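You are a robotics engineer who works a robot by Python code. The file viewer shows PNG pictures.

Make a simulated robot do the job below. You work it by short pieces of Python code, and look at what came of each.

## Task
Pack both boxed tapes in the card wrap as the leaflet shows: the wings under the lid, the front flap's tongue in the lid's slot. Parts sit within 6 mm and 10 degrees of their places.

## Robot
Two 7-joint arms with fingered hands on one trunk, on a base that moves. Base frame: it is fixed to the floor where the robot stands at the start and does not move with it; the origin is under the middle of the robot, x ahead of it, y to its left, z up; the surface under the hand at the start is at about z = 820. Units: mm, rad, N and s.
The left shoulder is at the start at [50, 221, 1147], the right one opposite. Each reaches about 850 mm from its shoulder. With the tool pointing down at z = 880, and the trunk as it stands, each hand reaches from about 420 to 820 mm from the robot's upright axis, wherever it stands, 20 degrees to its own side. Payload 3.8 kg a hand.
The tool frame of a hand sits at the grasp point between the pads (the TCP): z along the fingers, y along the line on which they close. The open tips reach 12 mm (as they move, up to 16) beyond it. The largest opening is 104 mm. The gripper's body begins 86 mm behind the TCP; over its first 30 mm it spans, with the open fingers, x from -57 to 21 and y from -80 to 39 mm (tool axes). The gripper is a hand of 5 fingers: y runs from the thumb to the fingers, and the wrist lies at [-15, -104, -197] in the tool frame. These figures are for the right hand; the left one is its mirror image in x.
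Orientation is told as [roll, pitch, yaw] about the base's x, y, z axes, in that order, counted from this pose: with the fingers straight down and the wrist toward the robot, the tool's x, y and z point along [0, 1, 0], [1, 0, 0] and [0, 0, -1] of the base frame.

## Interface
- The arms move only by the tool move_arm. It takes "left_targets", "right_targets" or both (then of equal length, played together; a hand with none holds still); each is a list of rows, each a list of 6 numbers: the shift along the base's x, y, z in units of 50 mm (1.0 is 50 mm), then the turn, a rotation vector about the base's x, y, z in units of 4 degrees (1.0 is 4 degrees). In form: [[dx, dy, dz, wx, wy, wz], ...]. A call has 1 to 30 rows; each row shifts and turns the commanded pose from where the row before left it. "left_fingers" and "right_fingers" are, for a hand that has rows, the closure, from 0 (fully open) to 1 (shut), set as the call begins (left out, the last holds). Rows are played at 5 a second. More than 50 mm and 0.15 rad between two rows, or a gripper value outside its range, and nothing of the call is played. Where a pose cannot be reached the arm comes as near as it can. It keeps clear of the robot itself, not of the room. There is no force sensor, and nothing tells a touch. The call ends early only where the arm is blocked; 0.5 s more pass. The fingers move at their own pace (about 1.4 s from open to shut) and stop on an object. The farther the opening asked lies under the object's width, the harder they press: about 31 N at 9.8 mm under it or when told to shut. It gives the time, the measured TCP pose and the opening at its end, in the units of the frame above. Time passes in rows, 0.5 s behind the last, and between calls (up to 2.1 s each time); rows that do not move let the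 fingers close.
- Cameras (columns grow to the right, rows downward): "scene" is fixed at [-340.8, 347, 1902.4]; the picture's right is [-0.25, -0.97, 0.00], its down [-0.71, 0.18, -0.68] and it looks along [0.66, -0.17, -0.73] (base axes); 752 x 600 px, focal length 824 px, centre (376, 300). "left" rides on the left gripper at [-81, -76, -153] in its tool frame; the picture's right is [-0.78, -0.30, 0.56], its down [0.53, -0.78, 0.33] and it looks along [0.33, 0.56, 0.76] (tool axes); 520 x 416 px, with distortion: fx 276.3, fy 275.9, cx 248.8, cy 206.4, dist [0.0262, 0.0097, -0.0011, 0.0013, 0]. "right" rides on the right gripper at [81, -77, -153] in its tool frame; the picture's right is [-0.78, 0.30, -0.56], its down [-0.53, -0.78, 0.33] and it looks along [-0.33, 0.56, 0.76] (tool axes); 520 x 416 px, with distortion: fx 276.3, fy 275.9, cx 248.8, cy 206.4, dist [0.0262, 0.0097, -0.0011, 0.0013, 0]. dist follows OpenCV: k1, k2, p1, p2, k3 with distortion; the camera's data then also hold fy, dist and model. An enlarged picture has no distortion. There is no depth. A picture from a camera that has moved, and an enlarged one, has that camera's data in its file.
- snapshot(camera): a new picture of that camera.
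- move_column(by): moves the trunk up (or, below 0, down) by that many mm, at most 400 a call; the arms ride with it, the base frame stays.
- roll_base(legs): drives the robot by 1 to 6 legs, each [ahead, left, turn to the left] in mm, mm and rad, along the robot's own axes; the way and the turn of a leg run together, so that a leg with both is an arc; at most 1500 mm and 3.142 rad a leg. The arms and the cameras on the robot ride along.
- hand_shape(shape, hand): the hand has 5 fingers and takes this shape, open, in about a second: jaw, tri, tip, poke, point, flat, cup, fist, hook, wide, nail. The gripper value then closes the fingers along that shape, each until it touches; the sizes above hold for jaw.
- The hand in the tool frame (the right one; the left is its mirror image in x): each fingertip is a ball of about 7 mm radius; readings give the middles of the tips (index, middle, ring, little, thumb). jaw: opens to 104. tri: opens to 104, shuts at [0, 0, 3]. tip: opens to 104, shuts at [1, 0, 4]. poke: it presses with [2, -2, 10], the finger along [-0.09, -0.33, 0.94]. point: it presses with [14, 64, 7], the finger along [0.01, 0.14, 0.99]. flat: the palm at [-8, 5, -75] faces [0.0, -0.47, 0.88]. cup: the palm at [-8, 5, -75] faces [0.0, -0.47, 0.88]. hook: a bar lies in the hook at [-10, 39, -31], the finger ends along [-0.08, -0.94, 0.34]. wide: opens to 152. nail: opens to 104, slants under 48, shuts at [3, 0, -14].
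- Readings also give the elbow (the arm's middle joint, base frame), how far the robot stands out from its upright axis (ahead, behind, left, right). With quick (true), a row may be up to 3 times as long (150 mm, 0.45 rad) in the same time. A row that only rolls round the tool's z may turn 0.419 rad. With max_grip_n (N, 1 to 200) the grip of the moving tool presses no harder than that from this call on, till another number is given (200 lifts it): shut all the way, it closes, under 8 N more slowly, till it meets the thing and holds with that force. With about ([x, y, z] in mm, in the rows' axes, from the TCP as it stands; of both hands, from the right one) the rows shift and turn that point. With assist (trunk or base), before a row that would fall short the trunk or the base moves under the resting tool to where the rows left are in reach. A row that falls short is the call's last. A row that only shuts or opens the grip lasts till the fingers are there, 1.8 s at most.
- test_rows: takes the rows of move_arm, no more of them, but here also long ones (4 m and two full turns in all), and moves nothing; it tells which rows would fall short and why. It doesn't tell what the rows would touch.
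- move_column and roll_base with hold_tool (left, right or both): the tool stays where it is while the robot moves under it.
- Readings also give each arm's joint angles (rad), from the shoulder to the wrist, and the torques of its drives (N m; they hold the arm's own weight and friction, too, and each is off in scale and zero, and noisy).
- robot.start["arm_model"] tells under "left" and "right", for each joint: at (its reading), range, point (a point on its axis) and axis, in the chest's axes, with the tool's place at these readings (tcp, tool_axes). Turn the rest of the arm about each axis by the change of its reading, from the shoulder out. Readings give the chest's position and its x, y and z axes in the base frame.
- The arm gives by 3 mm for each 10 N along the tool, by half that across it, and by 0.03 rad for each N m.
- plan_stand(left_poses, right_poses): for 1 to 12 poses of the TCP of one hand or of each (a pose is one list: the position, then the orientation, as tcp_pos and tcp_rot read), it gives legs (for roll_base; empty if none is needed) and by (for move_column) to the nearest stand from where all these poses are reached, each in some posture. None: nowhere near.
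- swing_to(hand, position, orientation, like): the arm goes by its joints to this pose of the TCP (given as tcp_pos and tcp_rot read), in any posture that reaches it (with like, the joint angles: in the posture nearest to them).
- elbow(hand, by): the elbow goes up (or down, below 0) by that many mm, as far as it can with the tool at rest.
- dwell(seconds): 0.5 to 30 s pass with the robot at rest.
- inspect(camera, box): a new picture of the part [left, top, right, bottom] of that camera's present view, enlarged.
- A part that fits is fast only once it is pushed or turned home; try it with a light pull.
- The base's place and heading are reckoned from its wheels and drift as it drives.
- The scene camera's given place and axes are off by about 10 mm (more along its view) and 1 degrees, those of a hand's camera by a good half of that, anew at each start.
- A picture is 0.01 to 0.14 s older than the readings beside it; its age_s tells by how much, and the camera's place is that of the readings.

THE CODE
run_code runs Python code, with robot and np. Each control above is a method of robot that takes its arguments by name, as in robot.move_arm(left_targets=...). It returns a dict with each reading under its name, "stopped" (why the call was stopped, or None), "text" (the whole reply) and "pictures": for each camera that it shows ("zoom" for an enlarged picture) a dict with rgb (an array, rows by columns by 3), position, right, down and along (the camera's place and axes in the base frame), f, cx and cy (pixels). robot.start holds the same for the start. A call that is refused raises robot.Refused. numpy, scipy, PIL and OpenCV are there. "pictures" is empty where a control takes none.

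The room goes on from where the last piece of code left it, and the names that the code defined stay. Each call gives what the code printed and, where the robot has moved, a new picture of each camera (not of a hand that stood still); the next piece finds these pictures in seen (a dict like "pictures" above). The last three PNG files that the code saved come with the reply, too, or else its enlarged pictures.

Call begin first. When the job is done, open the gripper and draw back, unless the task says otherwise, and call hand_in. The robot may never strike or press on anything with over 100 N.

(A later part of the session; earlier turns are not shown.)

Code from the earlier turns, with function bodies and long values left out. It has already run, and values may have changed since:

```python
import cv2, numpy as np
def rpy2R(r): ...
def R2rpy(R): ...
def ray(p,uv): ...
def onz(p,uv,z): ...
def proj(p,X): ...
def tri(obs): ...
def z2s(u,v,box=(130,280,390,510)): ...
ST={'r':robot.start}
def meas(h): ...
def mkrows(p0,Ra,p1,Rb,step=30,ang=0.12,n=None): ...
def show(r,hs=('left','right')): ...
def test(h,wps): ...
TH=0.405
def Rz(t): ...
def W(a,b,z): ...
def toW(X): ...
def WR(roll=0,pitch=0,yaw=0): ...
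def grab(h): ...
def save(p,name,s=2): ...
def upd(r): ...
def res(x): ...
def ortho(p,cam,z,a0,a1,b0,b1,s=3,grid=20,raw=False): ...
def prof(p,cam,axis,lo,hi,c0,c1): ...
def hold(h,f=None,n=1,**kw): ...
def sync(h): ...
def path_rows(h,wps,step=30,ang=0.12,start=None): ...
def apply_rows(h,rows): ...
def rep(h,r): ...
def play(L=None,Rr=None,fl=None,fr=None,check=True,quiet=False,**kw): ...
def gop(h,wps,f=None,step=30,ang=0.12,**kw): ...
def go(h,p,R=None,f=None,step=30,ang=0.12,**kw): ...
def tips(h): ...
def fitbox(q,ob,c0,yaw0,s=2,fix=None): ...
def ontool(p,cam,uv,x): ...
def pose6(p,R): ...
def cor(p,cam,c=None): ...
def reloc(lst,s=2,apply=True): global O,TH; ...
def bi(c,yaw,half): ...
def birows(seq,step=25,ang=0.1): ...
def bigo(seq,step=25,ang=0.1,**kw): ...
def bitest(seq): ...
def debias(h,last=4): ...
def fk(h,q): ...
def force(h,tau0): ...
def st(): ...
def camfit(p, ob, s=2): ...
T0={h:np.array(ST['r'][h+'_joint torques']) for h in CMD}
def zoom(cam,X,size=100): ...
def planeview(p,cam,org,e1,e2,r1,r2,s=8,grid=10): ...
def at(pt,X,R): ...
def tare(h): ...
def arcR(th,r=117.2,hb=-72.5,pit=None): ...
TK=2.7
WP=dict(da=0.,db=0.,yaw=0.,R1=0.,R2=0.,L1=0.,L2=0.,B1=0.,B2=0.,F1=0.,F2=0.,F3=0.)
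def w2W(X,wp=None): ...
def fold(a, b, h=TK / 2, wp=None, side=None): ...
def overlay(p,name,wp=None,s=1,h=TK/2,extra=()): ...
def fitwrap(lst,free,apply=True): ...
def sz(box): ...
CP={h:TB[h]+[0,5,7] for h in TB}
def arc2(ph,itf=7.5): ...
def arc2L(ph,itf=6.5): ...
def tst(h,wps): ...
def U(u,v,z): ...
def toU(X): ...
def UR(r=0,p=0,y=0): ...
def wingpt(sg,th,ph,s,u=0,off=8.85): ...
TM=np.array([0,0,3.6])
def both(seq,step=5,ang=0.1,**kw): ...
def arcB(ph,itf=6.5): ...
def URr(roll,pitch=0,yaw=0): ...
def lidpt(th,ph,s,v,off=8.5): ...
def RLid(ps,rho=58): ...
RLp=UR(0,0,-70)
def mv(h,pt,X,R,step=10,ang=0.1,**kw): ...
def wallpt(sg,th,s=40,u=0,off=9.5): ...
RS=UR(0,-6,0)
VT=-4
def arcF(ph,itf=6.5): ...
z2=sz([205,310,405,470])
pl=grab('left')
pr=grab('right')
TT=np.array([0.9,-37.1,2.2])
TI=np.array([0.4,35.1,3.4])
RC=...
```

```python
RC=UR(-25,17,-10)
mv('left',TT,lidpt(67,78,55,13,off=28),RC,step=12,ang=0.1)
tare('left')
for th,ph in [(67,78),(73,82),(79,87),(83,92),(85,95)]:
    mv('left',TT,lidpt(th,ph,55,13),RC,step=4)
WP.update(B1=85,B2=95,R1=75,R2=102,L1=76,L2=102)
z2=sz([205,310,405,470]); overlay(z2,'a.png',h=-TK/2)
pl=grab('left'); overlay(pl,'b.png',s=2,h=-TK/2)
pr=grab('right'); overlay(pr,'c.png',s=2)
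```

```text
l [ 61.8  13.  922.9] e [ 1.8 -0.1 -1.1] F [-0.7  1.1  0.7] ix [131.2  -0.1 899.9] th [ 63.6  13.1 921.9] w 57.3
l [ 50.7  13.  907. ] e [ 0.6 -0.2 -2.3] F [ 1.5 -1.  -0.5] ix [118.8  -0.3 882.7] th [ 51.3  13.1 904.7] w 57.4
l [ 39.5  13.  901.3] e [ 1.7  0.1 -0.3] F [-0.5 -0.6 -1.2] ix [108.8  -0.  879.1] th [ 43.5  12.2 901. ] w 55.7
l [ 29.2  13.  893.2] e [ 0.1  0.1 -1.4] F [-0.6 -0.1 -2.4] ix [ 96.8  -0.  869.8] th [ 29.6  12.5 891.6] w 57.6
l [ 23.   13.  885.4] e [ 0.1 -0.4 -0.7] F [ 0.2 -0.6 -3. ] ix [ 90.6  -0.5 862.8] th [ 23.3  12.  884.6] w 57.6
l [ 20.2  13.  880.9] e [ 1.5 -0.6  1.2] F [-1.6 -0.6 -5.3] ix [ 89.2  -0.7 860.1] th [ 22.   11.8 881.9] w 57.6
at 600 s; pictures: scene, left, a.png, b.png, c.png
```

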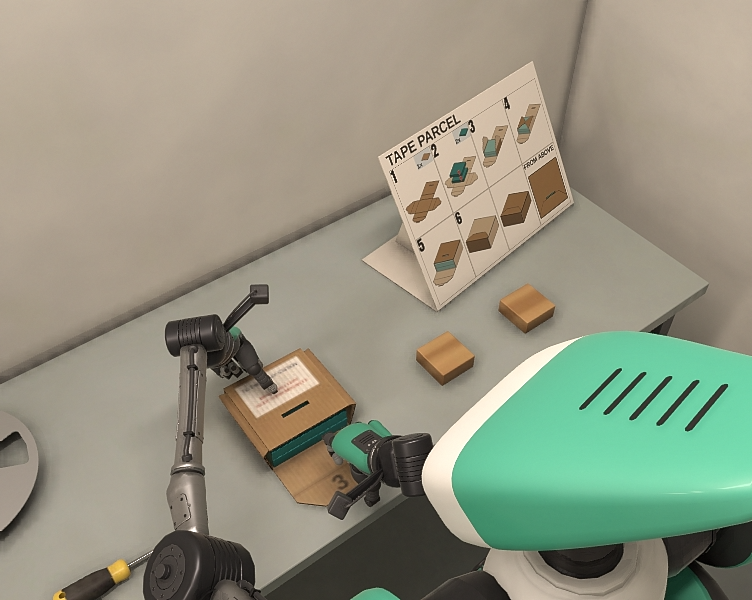

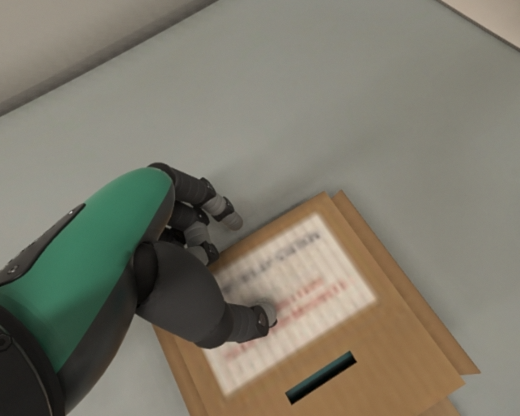

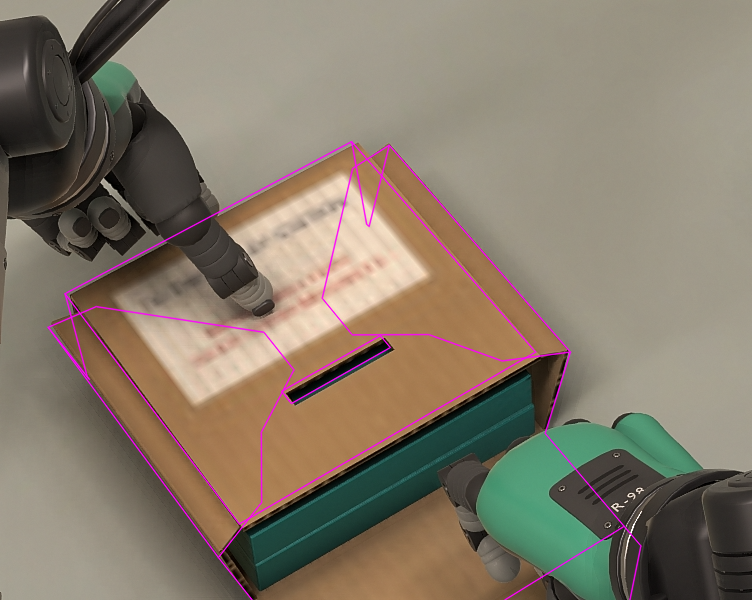

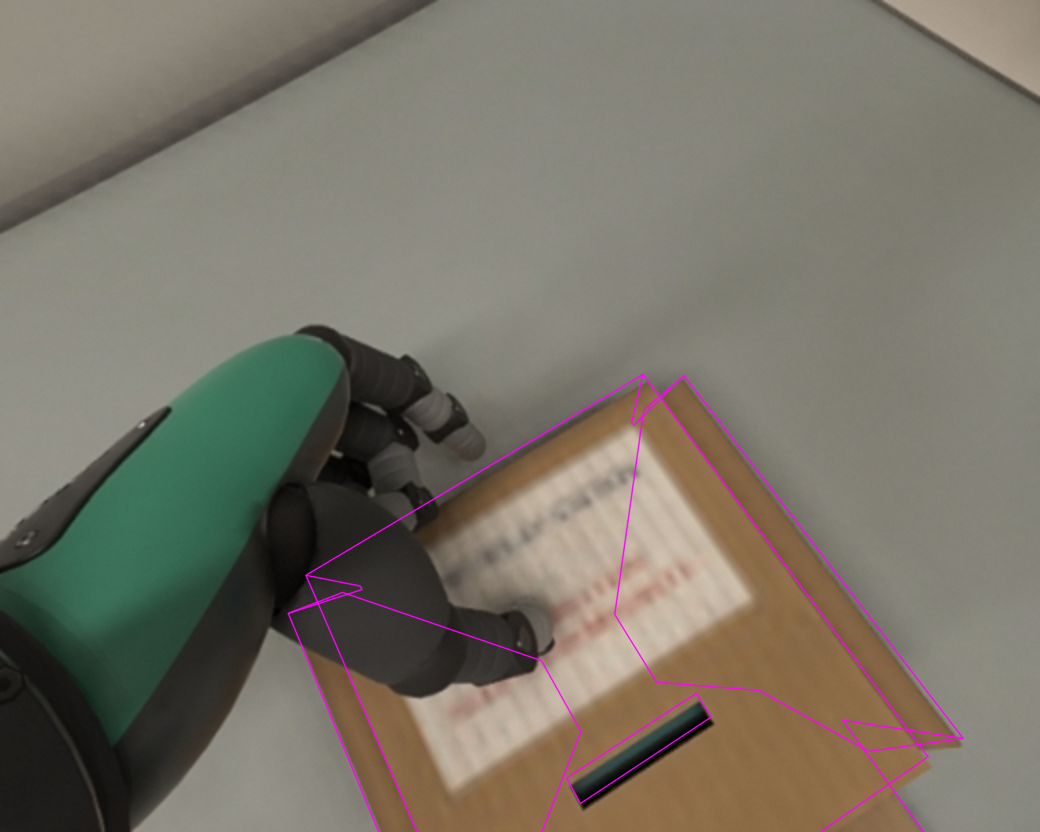

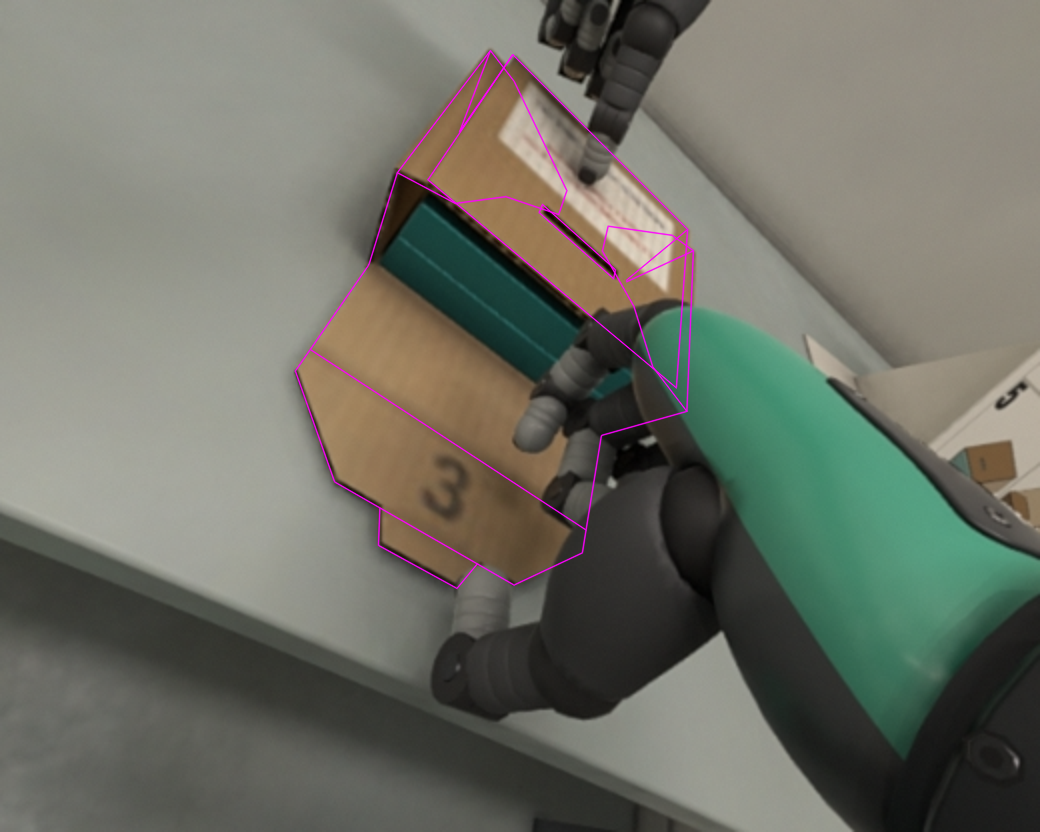

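```python
VT=-1
mv('right',CP['right'],U(-187,VT,828),RS,step=8); tare('right')
mv('right',CP['right'],U(-186,VT,819),RS,step=3)
mv('right',CP['right'],U(-180,VT,819),RS,step=2)
mv('left',TT,U(14,13,879.5),RC,step=2)
mv('left',TT,U(9,13,879.5),RC,step=2)
mv('right',CP['right'],U(-174,VT,819),RS,step=2)
print('left F',force('left',T0['left']))
for ph in (3,7):
    X,R=arcF(ph); mv('right',CP['right'],X,R,step=3)
WP.update(B1=90,B2=90,F1=7)
pr=grab('right'); overlay(pr,'c.png',s=2)
z2=sz([205,340,405,520]); overlay(z2,'a.png')
```

```text
r [-187.   -1.  828.] e [ 0.   1.  -1.9] F [-0.1 -0.4  0.7] ix [-136.8    1.1  837.9] th [-193.7   -0.7  833.1] w 42.1
r [-186.   -1.  819.] e [-1.   2.1  1.9] F [ 1.3  0.  -4.6] ix [-136.9    2.2  832.7] th [-191.9    1.5  827.5] w 42.1
r [-180.   -1.  819.] e [-0.2  0.7  3.1] F [ 4.3  1.6 -7. ] ix [-130.     0.9  833.9] th [-186.4    1.   829. ] w 42.9
l [ 14.   13.  879.5] e [2.2 0.1 2.8] F [-2.  -0.3 -6.7] ix [ 83.7   0.  860.3] th [ 15.7   9.7 881.4] w 57.9
l [  9.   13.  879.5] e [ 2.1 -0.3  2.1] F [-0.4 -0.6 -6.4] ix [ 78.6  -0.4 859.6] th [ 10.6  11.2 881.9] w 56.5
r [-174.   -1.  819.] e [-4.6  1.8  1.9] F [11.   1.4 -8.5] ix [-128.4    1.9  832.6] th [-185.8    0.6  827. ] w 42.7
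left F [-1.49  0.43 -5.66]
r [-173.4   -1.   826.4] e [-3.7  1.3 -1.5] F [5.9 0.3 0.1] ix [-127.     1.3  836.4] th [-183.4    1.2  831.6] w 42.6
r [-172.8   -1.   833.5] e [-3.3  0.8 -0.7] F [ 8.5  0.3 -0.4] ix [-125.8    0.7  843.9] th [-181.1    0.9  839.3] w 42.2
at 610 s; pictures: scene, right, left, c.png, a.png
```

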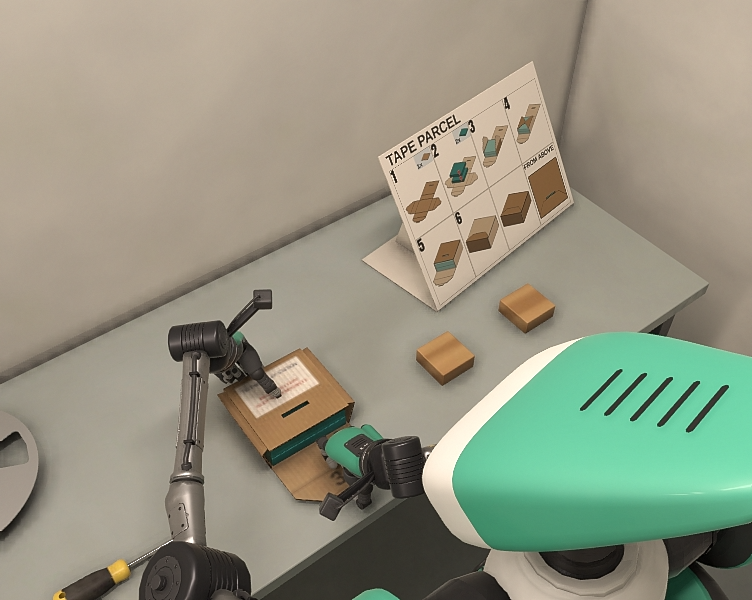

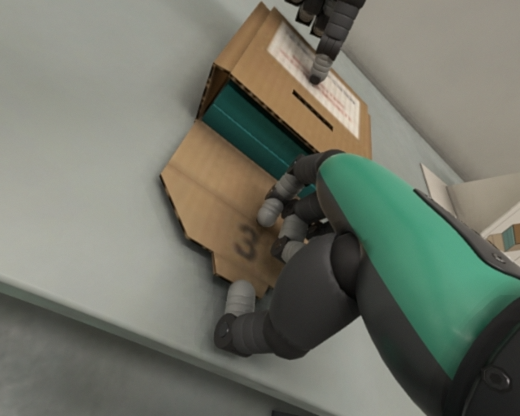

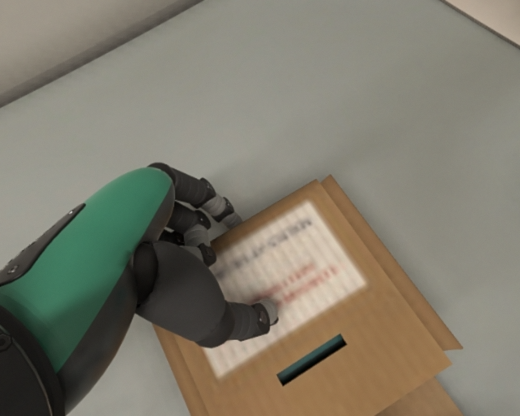

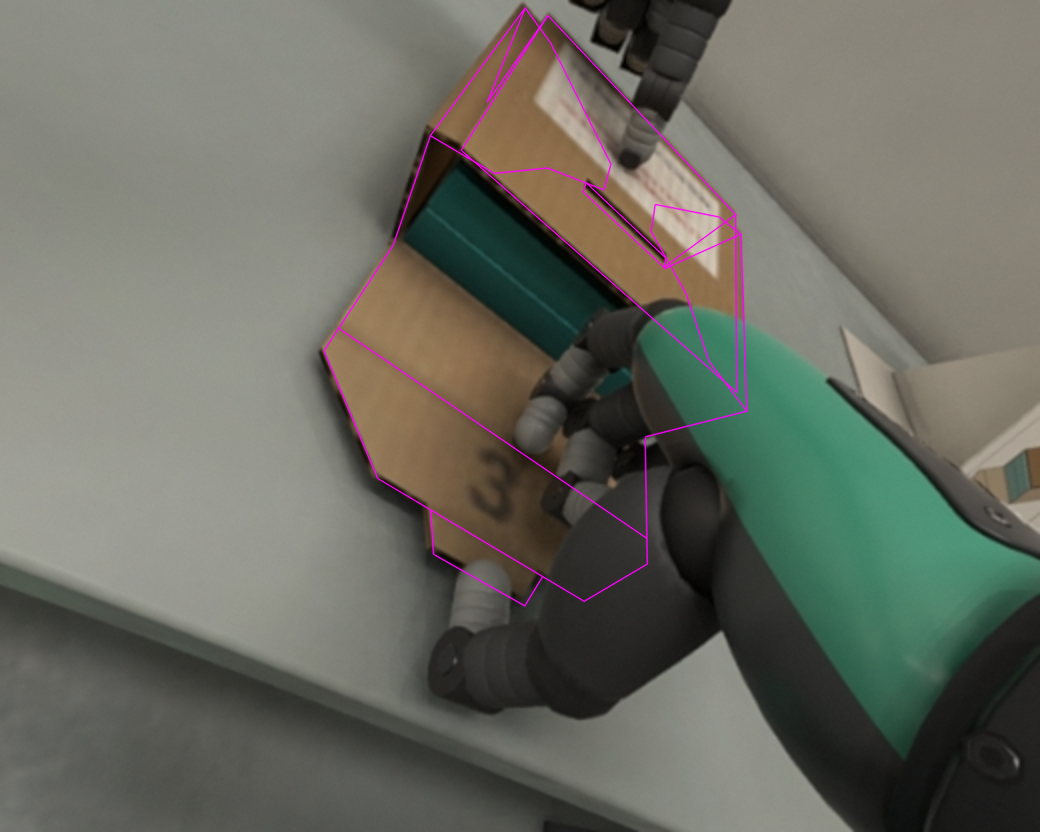

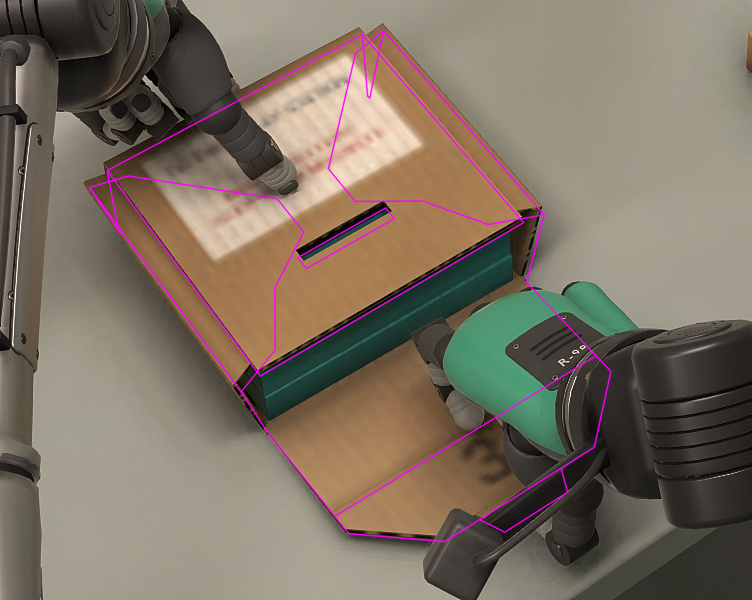

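```python
for ph,itf in ((12,6.5),(18,7),(25,7.5),(32,8),(39,8.5),(46,9),(52,9)):
    X,R=arcF(ph,itf); mv('right',CP['right'],X,R,step=3)
WP.update(F1=44,F2=14,F3=8)
pr=grab('right'); overlay(pr,'c.png',s=2)
z2=sz([205,340,405,520]); overlay(z2,'a.png')
```

```text
r [-171.3   -1.   842.4] e [-1.5  2.1 -2. ] F [ 6.1 -0.  -0.6] ix [-122.4    2.1  850.6] th [-179.1    1.   845.6] w 42.2
r [-168.    -1.   852.6] e [-2.5  0.8 -2.3] F [ 7.1  0.3 -0.6] ix [-119.9    0.8  859.8] th [-175.3    1.6  857.6] w 42.8
r [-163.   -1.  864.] e [-1.6  0.7 -1.7] F [10.3  2.1 -2. ] ix [-113.9    0.7  870.9] th [-170.2    2.5  869.7] w 42.9
r [-156.7   -1.   874.7] e [-3.2  1.9 -2.1] F [ 9.7  1.  -0.9] ix [-108.9    1.9  880.1] th [-166.1    3.1  880. ] w 43.3
r [-149.1   -1.   884.4] e [-3.6  0.5 -1.1] F [ 8.6  0.6 -0.4] ix [-101.6    0.4  890. ] th [-158.7    1.7  890.8] w 43.1
r [-140.4   -1.   893.1] e [-3.5  0.2  0.7] F [12.4  3.5 -4.1] ix [-92.8   0.1 899.7] th [-149.9    1.3  901.3] w 43.1
r [-132.5   -1.   900. ] e [-3.   1.5  1.6] F [11.5  2.6 -4. ] ix [-84.2   1.5 906.5] th [-141.1    3.2  909.6] w 42.7
at 618 s; pictures: scene, right, c.png, a.png
```

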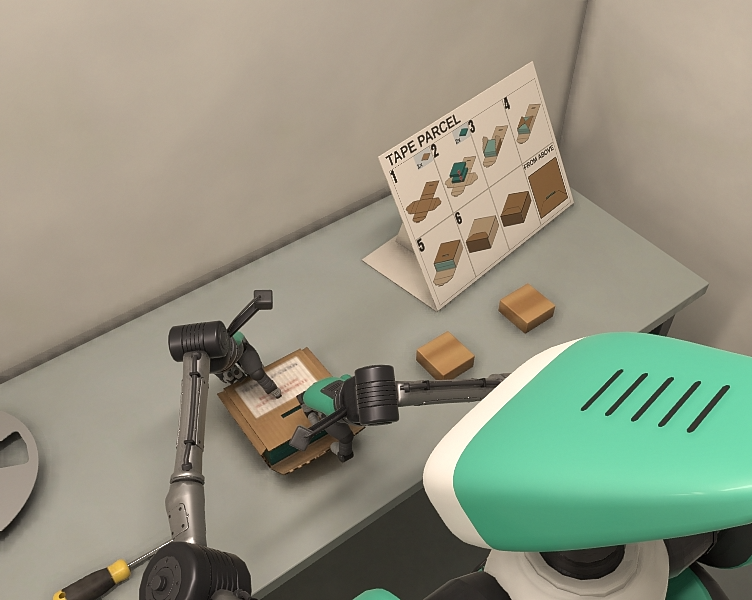

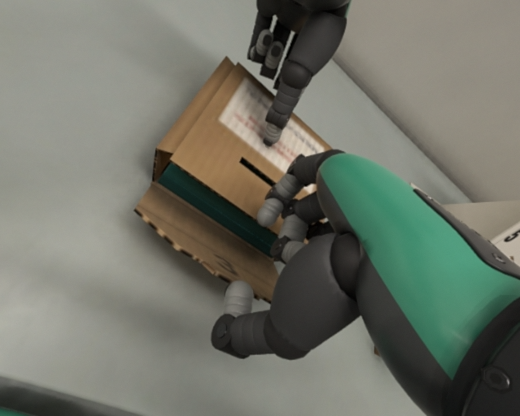

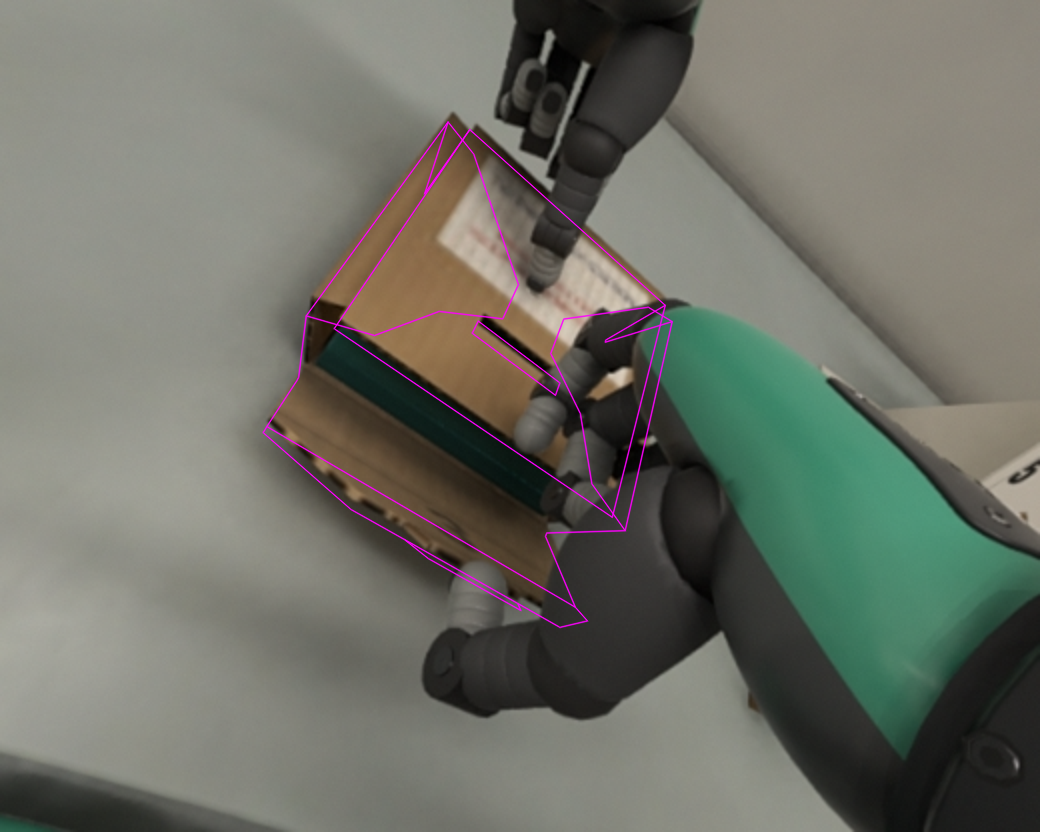

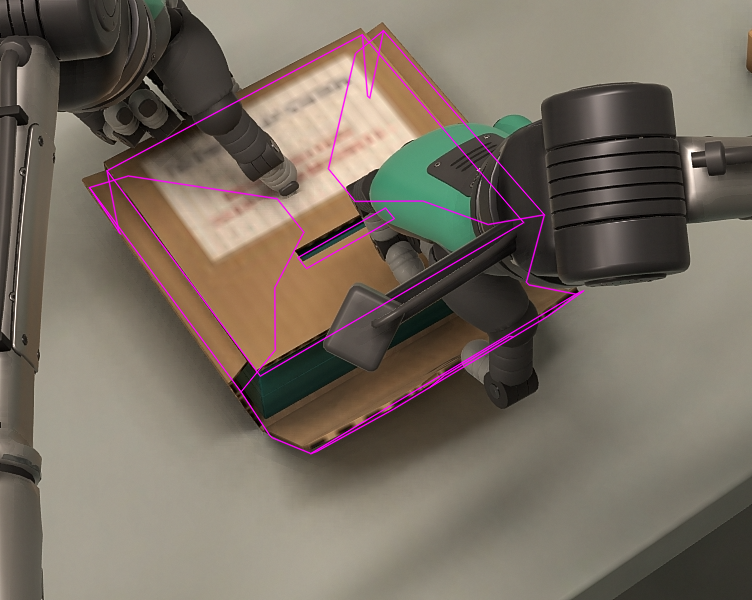

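```python
for ph,itf in ((42,7),(33,5),(27,1),(24,-10)):
    X,R=arcF(ph,itf); mv('right',CP['right'],X,R,step=4)
mv('right',CP['right'],U(-185,-10,905),UR(0,0,0),step=8)
pr=grab('right'); save(pr,'c.png')
z2=sz([205,340,405,520]); save(z2,'a.png',1)
```

```text
r [-146.8   -1.   889.5] e [-2.4  1.5 -0.1] F [ 8.7  0.5 -2.5] ix [-98.1   1.4 895.6] th [-155.     3.4  897. ] w 42.4
r [-158.2   -1.   877.8] e [-1.7  0.3 -0.4] F [ 5.  -0.6 -1.2] ix [-109.     0.2  884.9] th [-165.1    0.1  884.5] w 42.5
r [-167.2   -1.   870.2] e [-0.9 -1.5 -0.3] F [ 2.7 -0.1 -0.4] ix [-117.3   -1.7  878.2] th [-174.    -2.5  876.5] w 42.4
r [-179.7   -1.   869.5] e [ 0.4  0.5 -1.1] F [ 1.1 -0.5 -0.1] ix [-128.6    0.4  877.1] th [-185.3   -0.4  875. ] w 42.4
r [-185.  -10.  905.] e [-1.5  0.8 -0.1] F [ 3.4  0.5 -2. ] ix [-135.5   -8.4  911.5] th [-192.2   -9.2  911.7] w 42.4
at 625 s; pictures: scene, right, c.png, a.png
```

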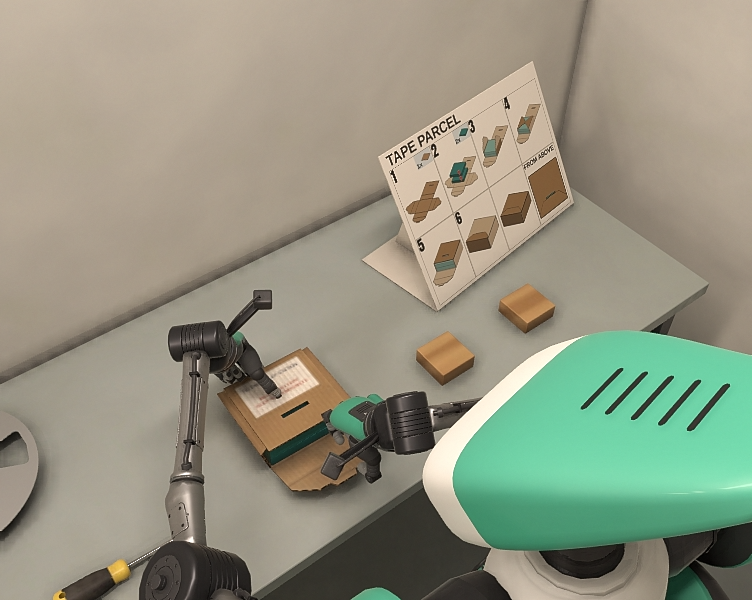

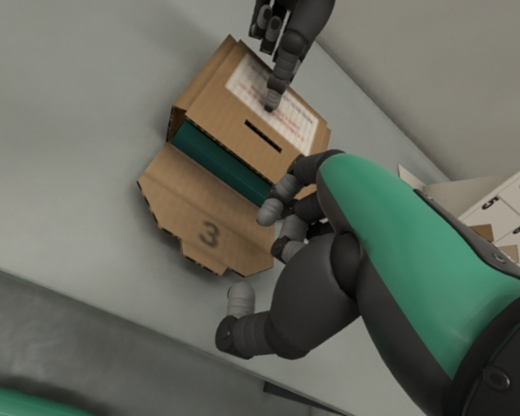

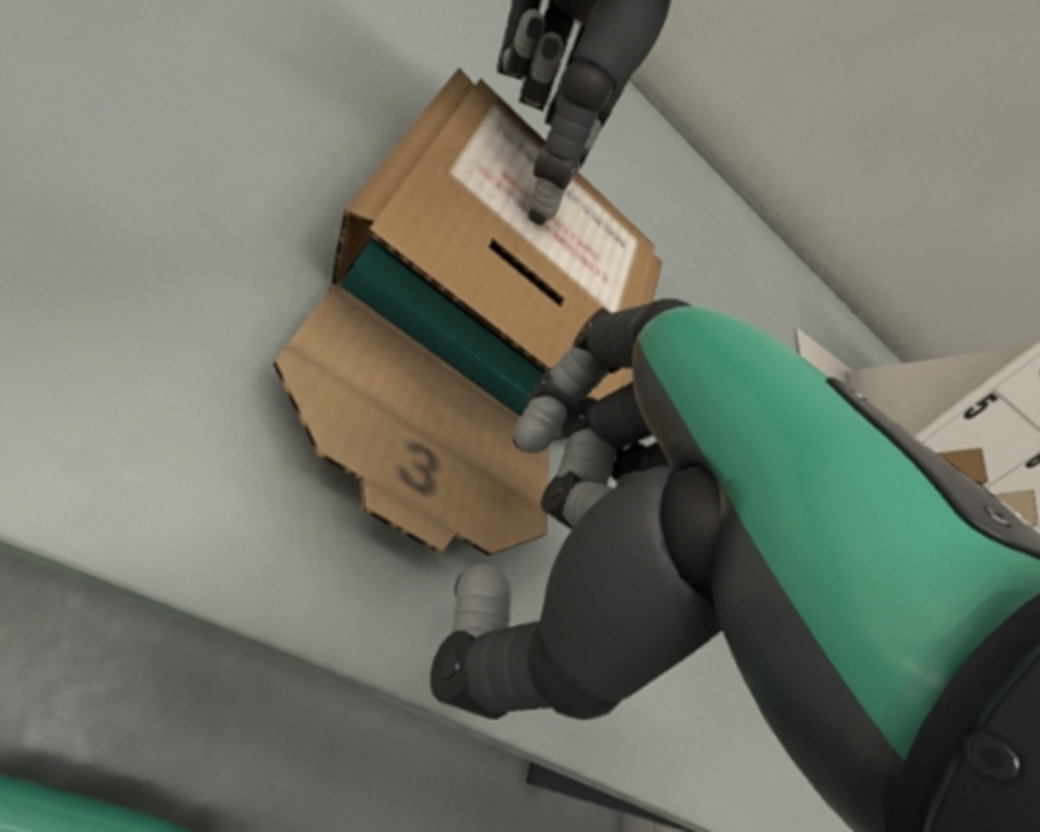

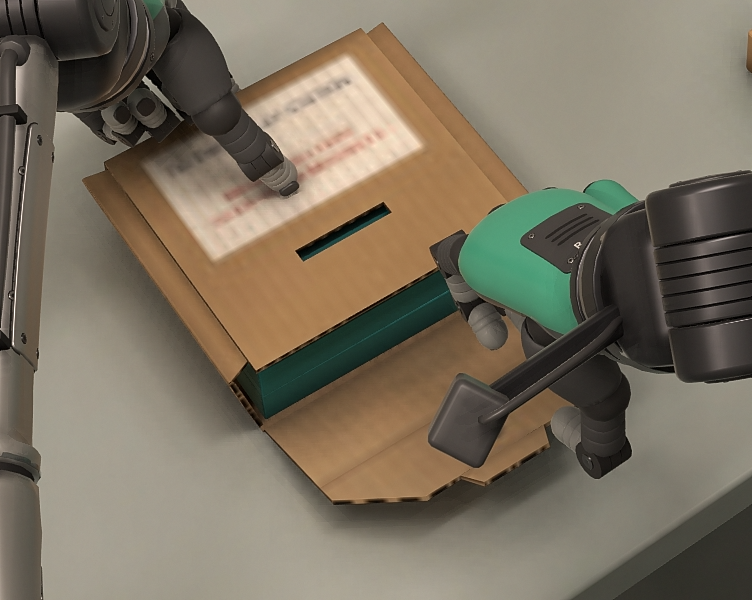

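```python
WP.update(F1=22,F2=0,F3=0)
fitwrap([(z2,1,{'bNL':(263,428),'wL_f-':(229,383),'lidL-':(256,369),'l_cL-':(104,162),'l_cR-':(361,27),'wL_cF-':(82,179),'wR_cF-':(383,22),'f_d':(332,499),'f_c':(430,494),'t_d':(460,477),'t_c':(485,481),'t_b':(549,443)}),
 (pr,2,{'bNL':(335,285),'wL_f-':(345,210),'wL_cF-':(460,68),'f_d':(276,361),'f_c':(318,450),'t_d':(362,478),'t_c':(365,506),'t_b':(442,549),'t_a':(456,536),'f_b':(490,553),'f_a':(546,534),'lidL-':(372,229),'l_cR-':(655,244)})],
 ['da','db','yaw','L1','R1','B1','B2','F1','F2'])
overlay(pr,'c.png',s=2); overlay(z2,'a.png')
print([toU(t).round(1) for t in tips('left')[[0,4]]],force('left',T0['left']))
```

```text
{'da': -30.5, 'db': -27.9, 'yaw': -1.6, 'L1': 76.8, 'R1': 77.8, 'B1': 93.2, 'B2': 87.8, 'F1': 18.2, 'F2': 4.9} res mm [ 0.3 -1.1  0.9  0.7  0.7  0.7  0.6 -0.8  0.4  0.3  0.8  0.2  0.2  0.7  1.5  1.6 -1.3  1.8  1.1 -0.2  0.6  1.2  0.7  0.7 -0.3 -1.1 -0.1 -0.6 -0.1 -0.7 -0.
 -0.4  0.8 -0.2  0.5 -1.1  0.4 -0.3 -0.1  0.   0.3 -2.   0.9 -0.3  0.9 -0.3 -0.6 -1.1  1.  -0.5]
[array([ 75.2,   2.5, 858.5]), array([  6.6,  14.4, 880.9])] [-1.03 -0.9  -6.48]
at 625 s; pictures: c.png, a.png
```

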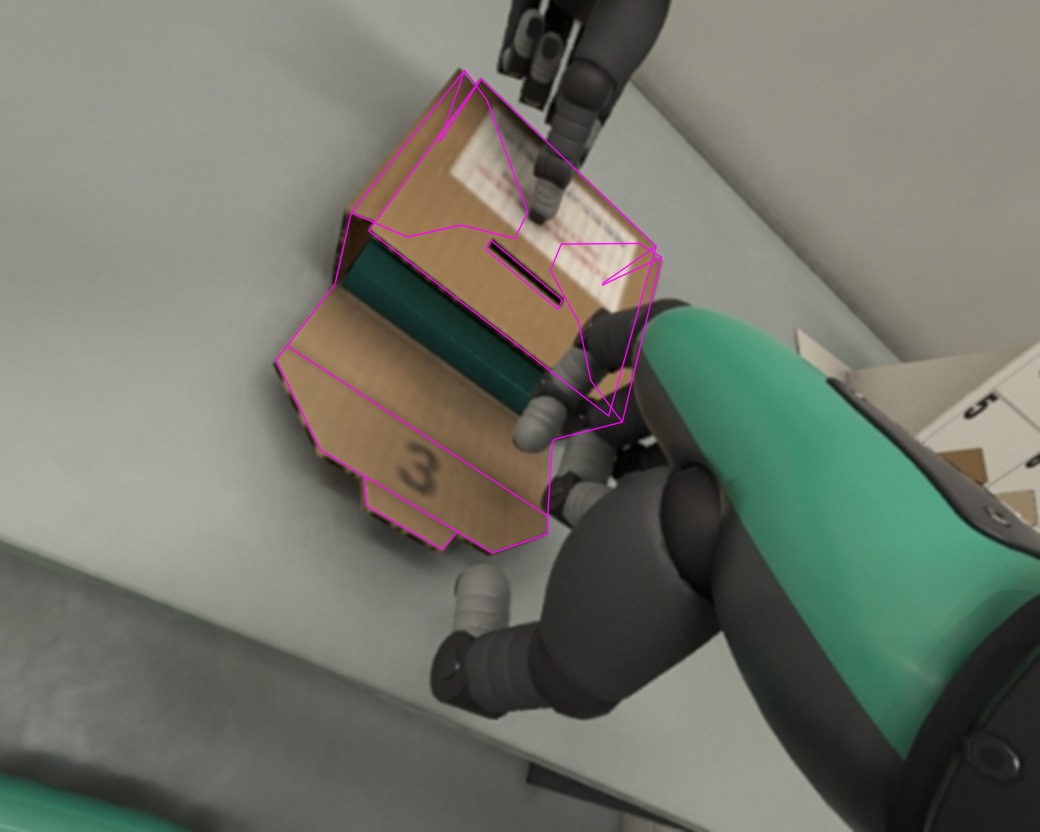

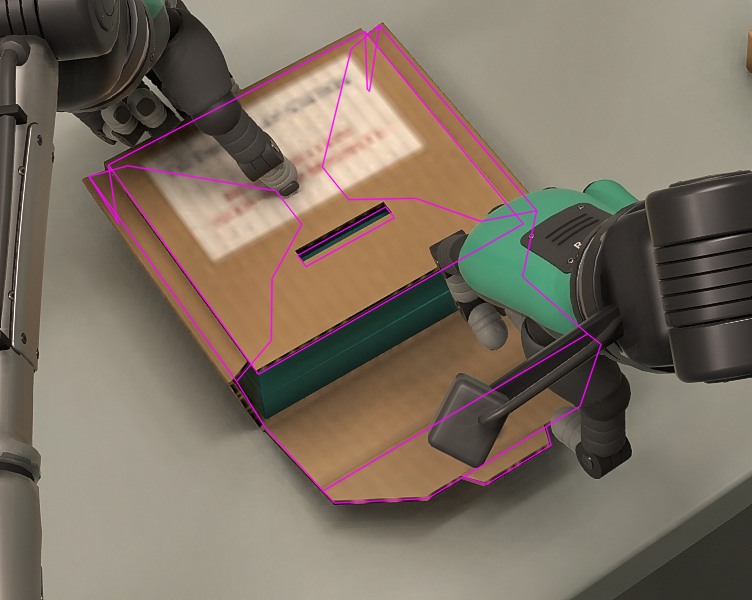

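```python
MN=np.array([1.5,0,-14.])
C3=toU(fold(-164.4,-2.9,0)); TP=toU(fold(-176.8,-2.9,0)); print(C3,TP)
psi=np.radians(WP['F1']+WP['F2']); d=np.array([-np.cos(psi),0,np.sin(psi)]); n=np.array([np.sin(psi),0,np.cos(psi)])
Ix=C3-13*d+11*n; Th=C3+7.5*d-9.5*n; M=(Ix+Th)/2; pit=-np.degrees(np.arctan2(*(Ix-Th)[[2,0]])); print(Ix,Th,np.linalg.norm(Ix-Th),pit)
Rt=UR(0,pit,0)
mv('right',MN,U(M[0],0,885),Rt,step=8); 
mv('right',MN,U(M[0],0,M[2]),Rt,step=5); debias('right',3); tare('right')
mv('right',MN,U(M[0],0,M[2]),Rt,f=0.865); hold('right',None,3,max_grip_n=40)
print(ST['r']['right_fingertips'],[toU(t).round(1) for t in tips('right')[[0,4]]])
pr=grab('right'); overlay(pr,'c.png',s=2)
z2=zoom('right',U(*C3),160); save(z2,'b.png',2)
z2=zoom('scene',U(*C3),110); save(z2,'a.png',1)
```

```text
[-161.49   -0.    854.76] [-172.89   -0.    859.63]
[-145.21   -0.    859.77] [-172.11   -0.    848.97] 28.991378028648434 -21.877627791975534
r [-158.7    0.   885. ] e [-2.   1.7 -1.3] F [ 1.6  0.1 -1.7] ix [-134.8    2.2  894. ] th [-187.7    1.   873.4] w 42.4
r [-158.7    0.   854.4] e [ 0.   1.4 -0.7] F [ 0.  -1.  -0.6] ix [-132.9    1.8  864.1] th [-185.6    1.   843.3] w 42.4
r [-158.7    0.   854.4] e [2.  1.1 0.6] F [-0.1 -0.2  0.5] ix [-141.4    2.9  862. ] th [-172.9    1.6  848.7] w 26.2
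[[2.5, 13.9, -13.7], [-8.9, -3.7, -47.2], [-24.4, -6.4, -55.5], [-35.4, -8.7, -61.6], [2.7, -14.6, -15.0]] [array([-143.8,    2.2,  859.9]), array([-170.7,    2.5,  850.5])]
at 629 s; pictures: scene, right, c.png, b.png, a.png
```

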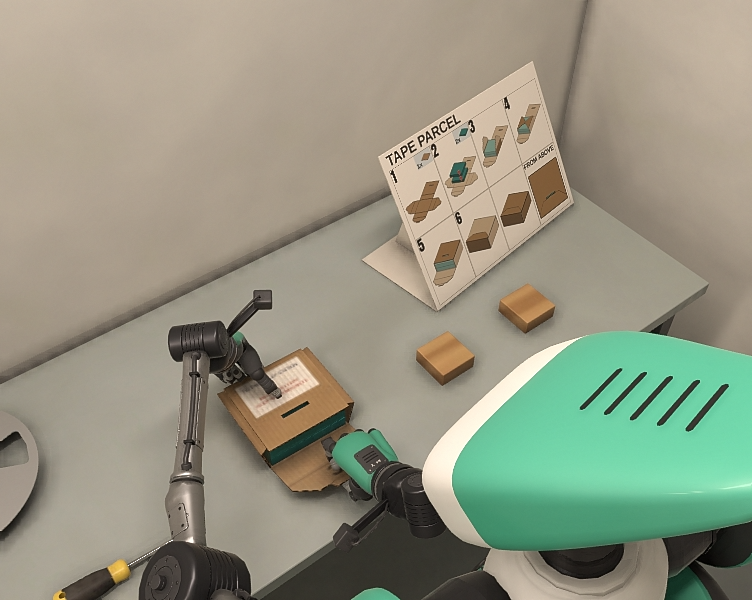

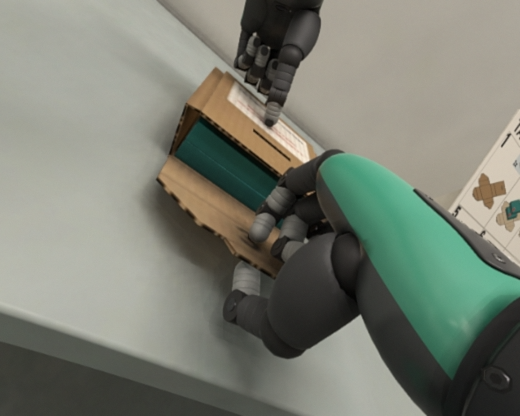

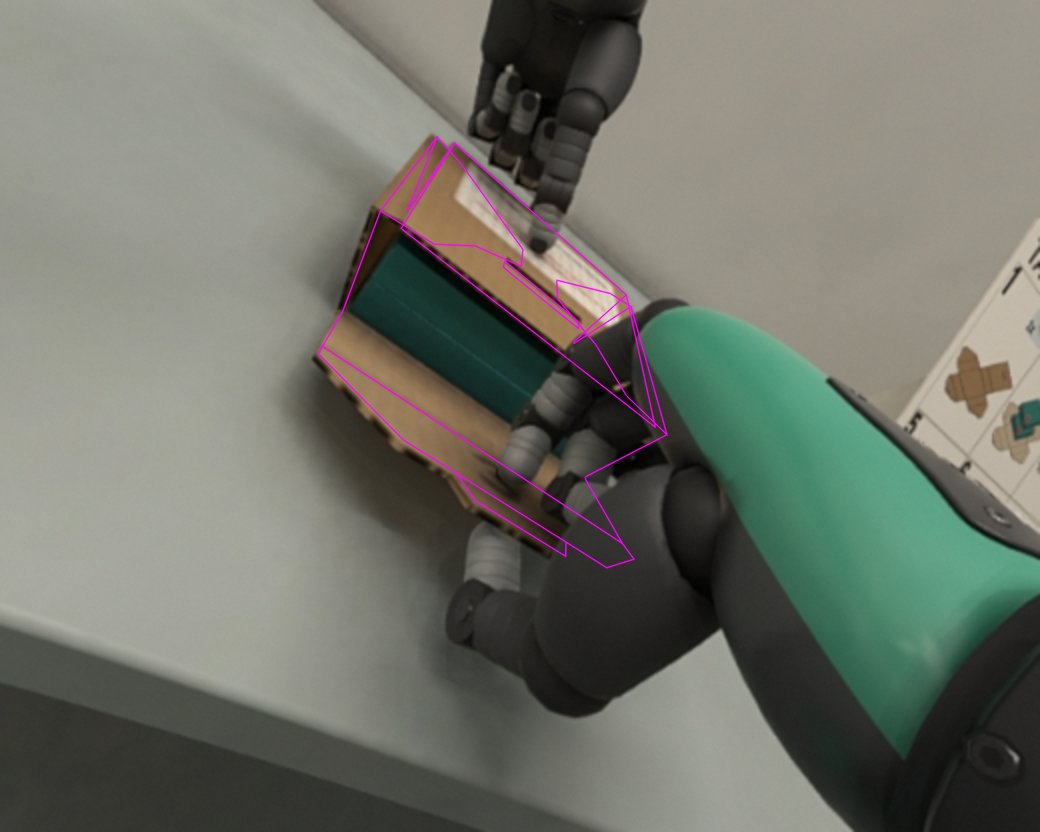

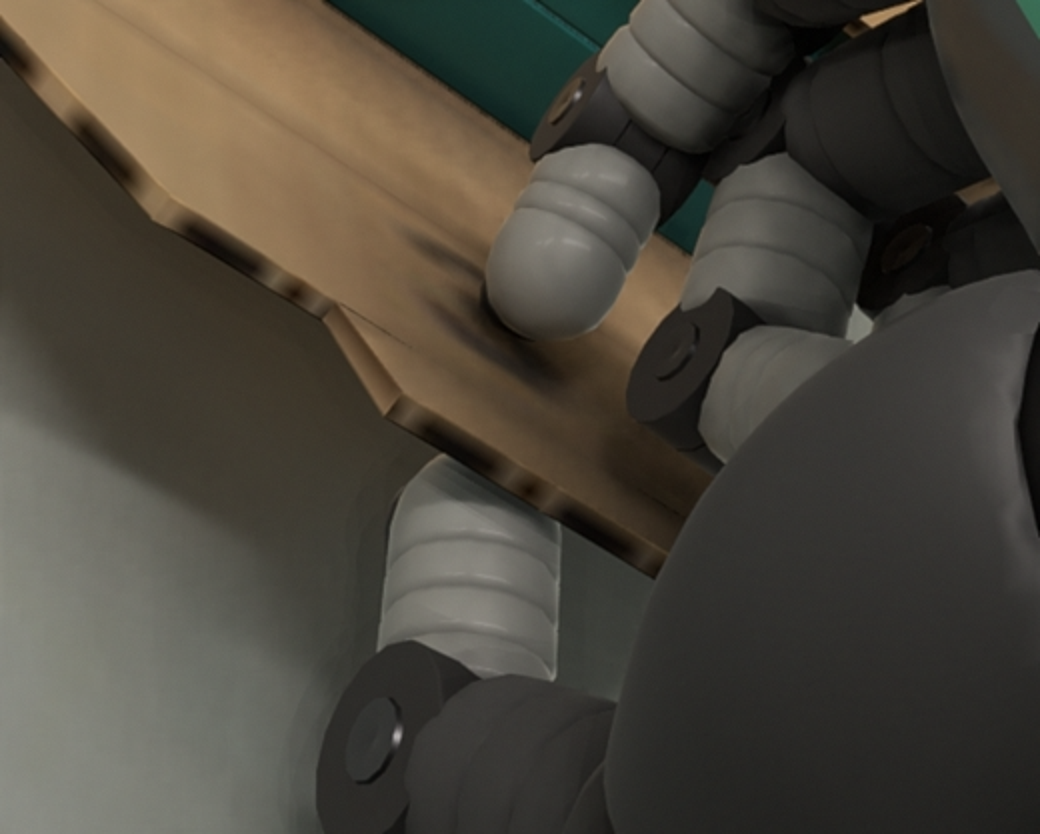

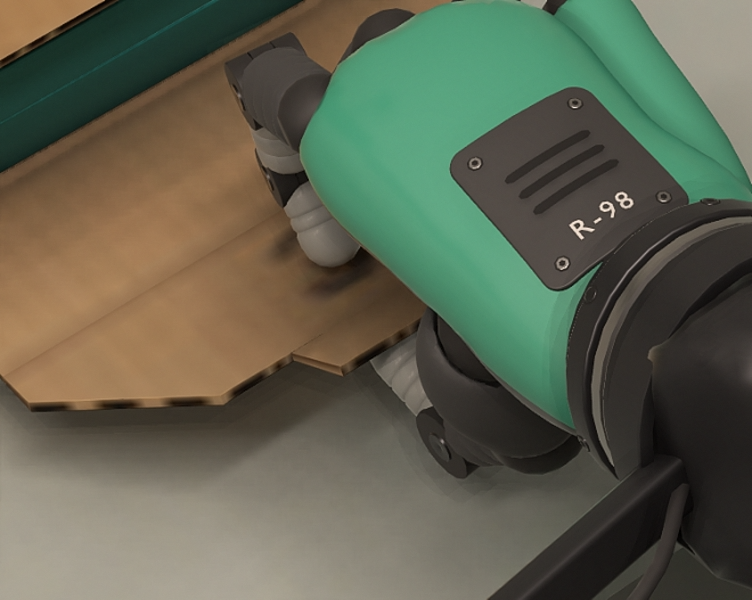

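```python
TH3=np.array([2.5,-14.6,-15.0])
for u,z,pit in [(-174,843,-19),(-175.5,836,-15),(-176.5,831,-9),(-176.5,827.5,-3)]:
    mv('right',TH3,U(u,0,z),UR(0,pit,0),step=2,ang=0.04)
pr=grab('right'); save(pr,'c.png')
z3=zoom('right',U(-165,0,826),160); save(z3,'b.png',2)
z2=zoom('scene',U(-160,0,826),110); save(z2,'a.png',1)
```

```text
r [-174.   -0.  843.] e [-0.9 -0.  -0.2] F [-1.6 -0.8 -0.7] ix [-147.1    0.6  850.9] th [-176.    -1.1  841.7] w 14.3
r [-175.5   -0.   836. ] e [ 0.5 -0.2  1.4] F [ 2.  -0.9 -3.3] ix [-147.3    0.4  845.3] th [-176.3   -1.   836.5] w 15.7
r [-176.5    0.   831. ] e [0.9 0.7 0.5] F [ 1.2  1.  -5. ] ix [-146.8    0.8  835.2] th [-177.6   -0.3  830.1] w 14.8
r [-176.5    0.   827.5] e [ 0.6 -0.5  3.3] F [ 5.5  2.  -5.9] ix [-148.    -0.6  832. ] th [-176.3   -0.1  830. ] w 13.9
at 634 s; pictures: scene, right, c.png, b.png, a.png
```

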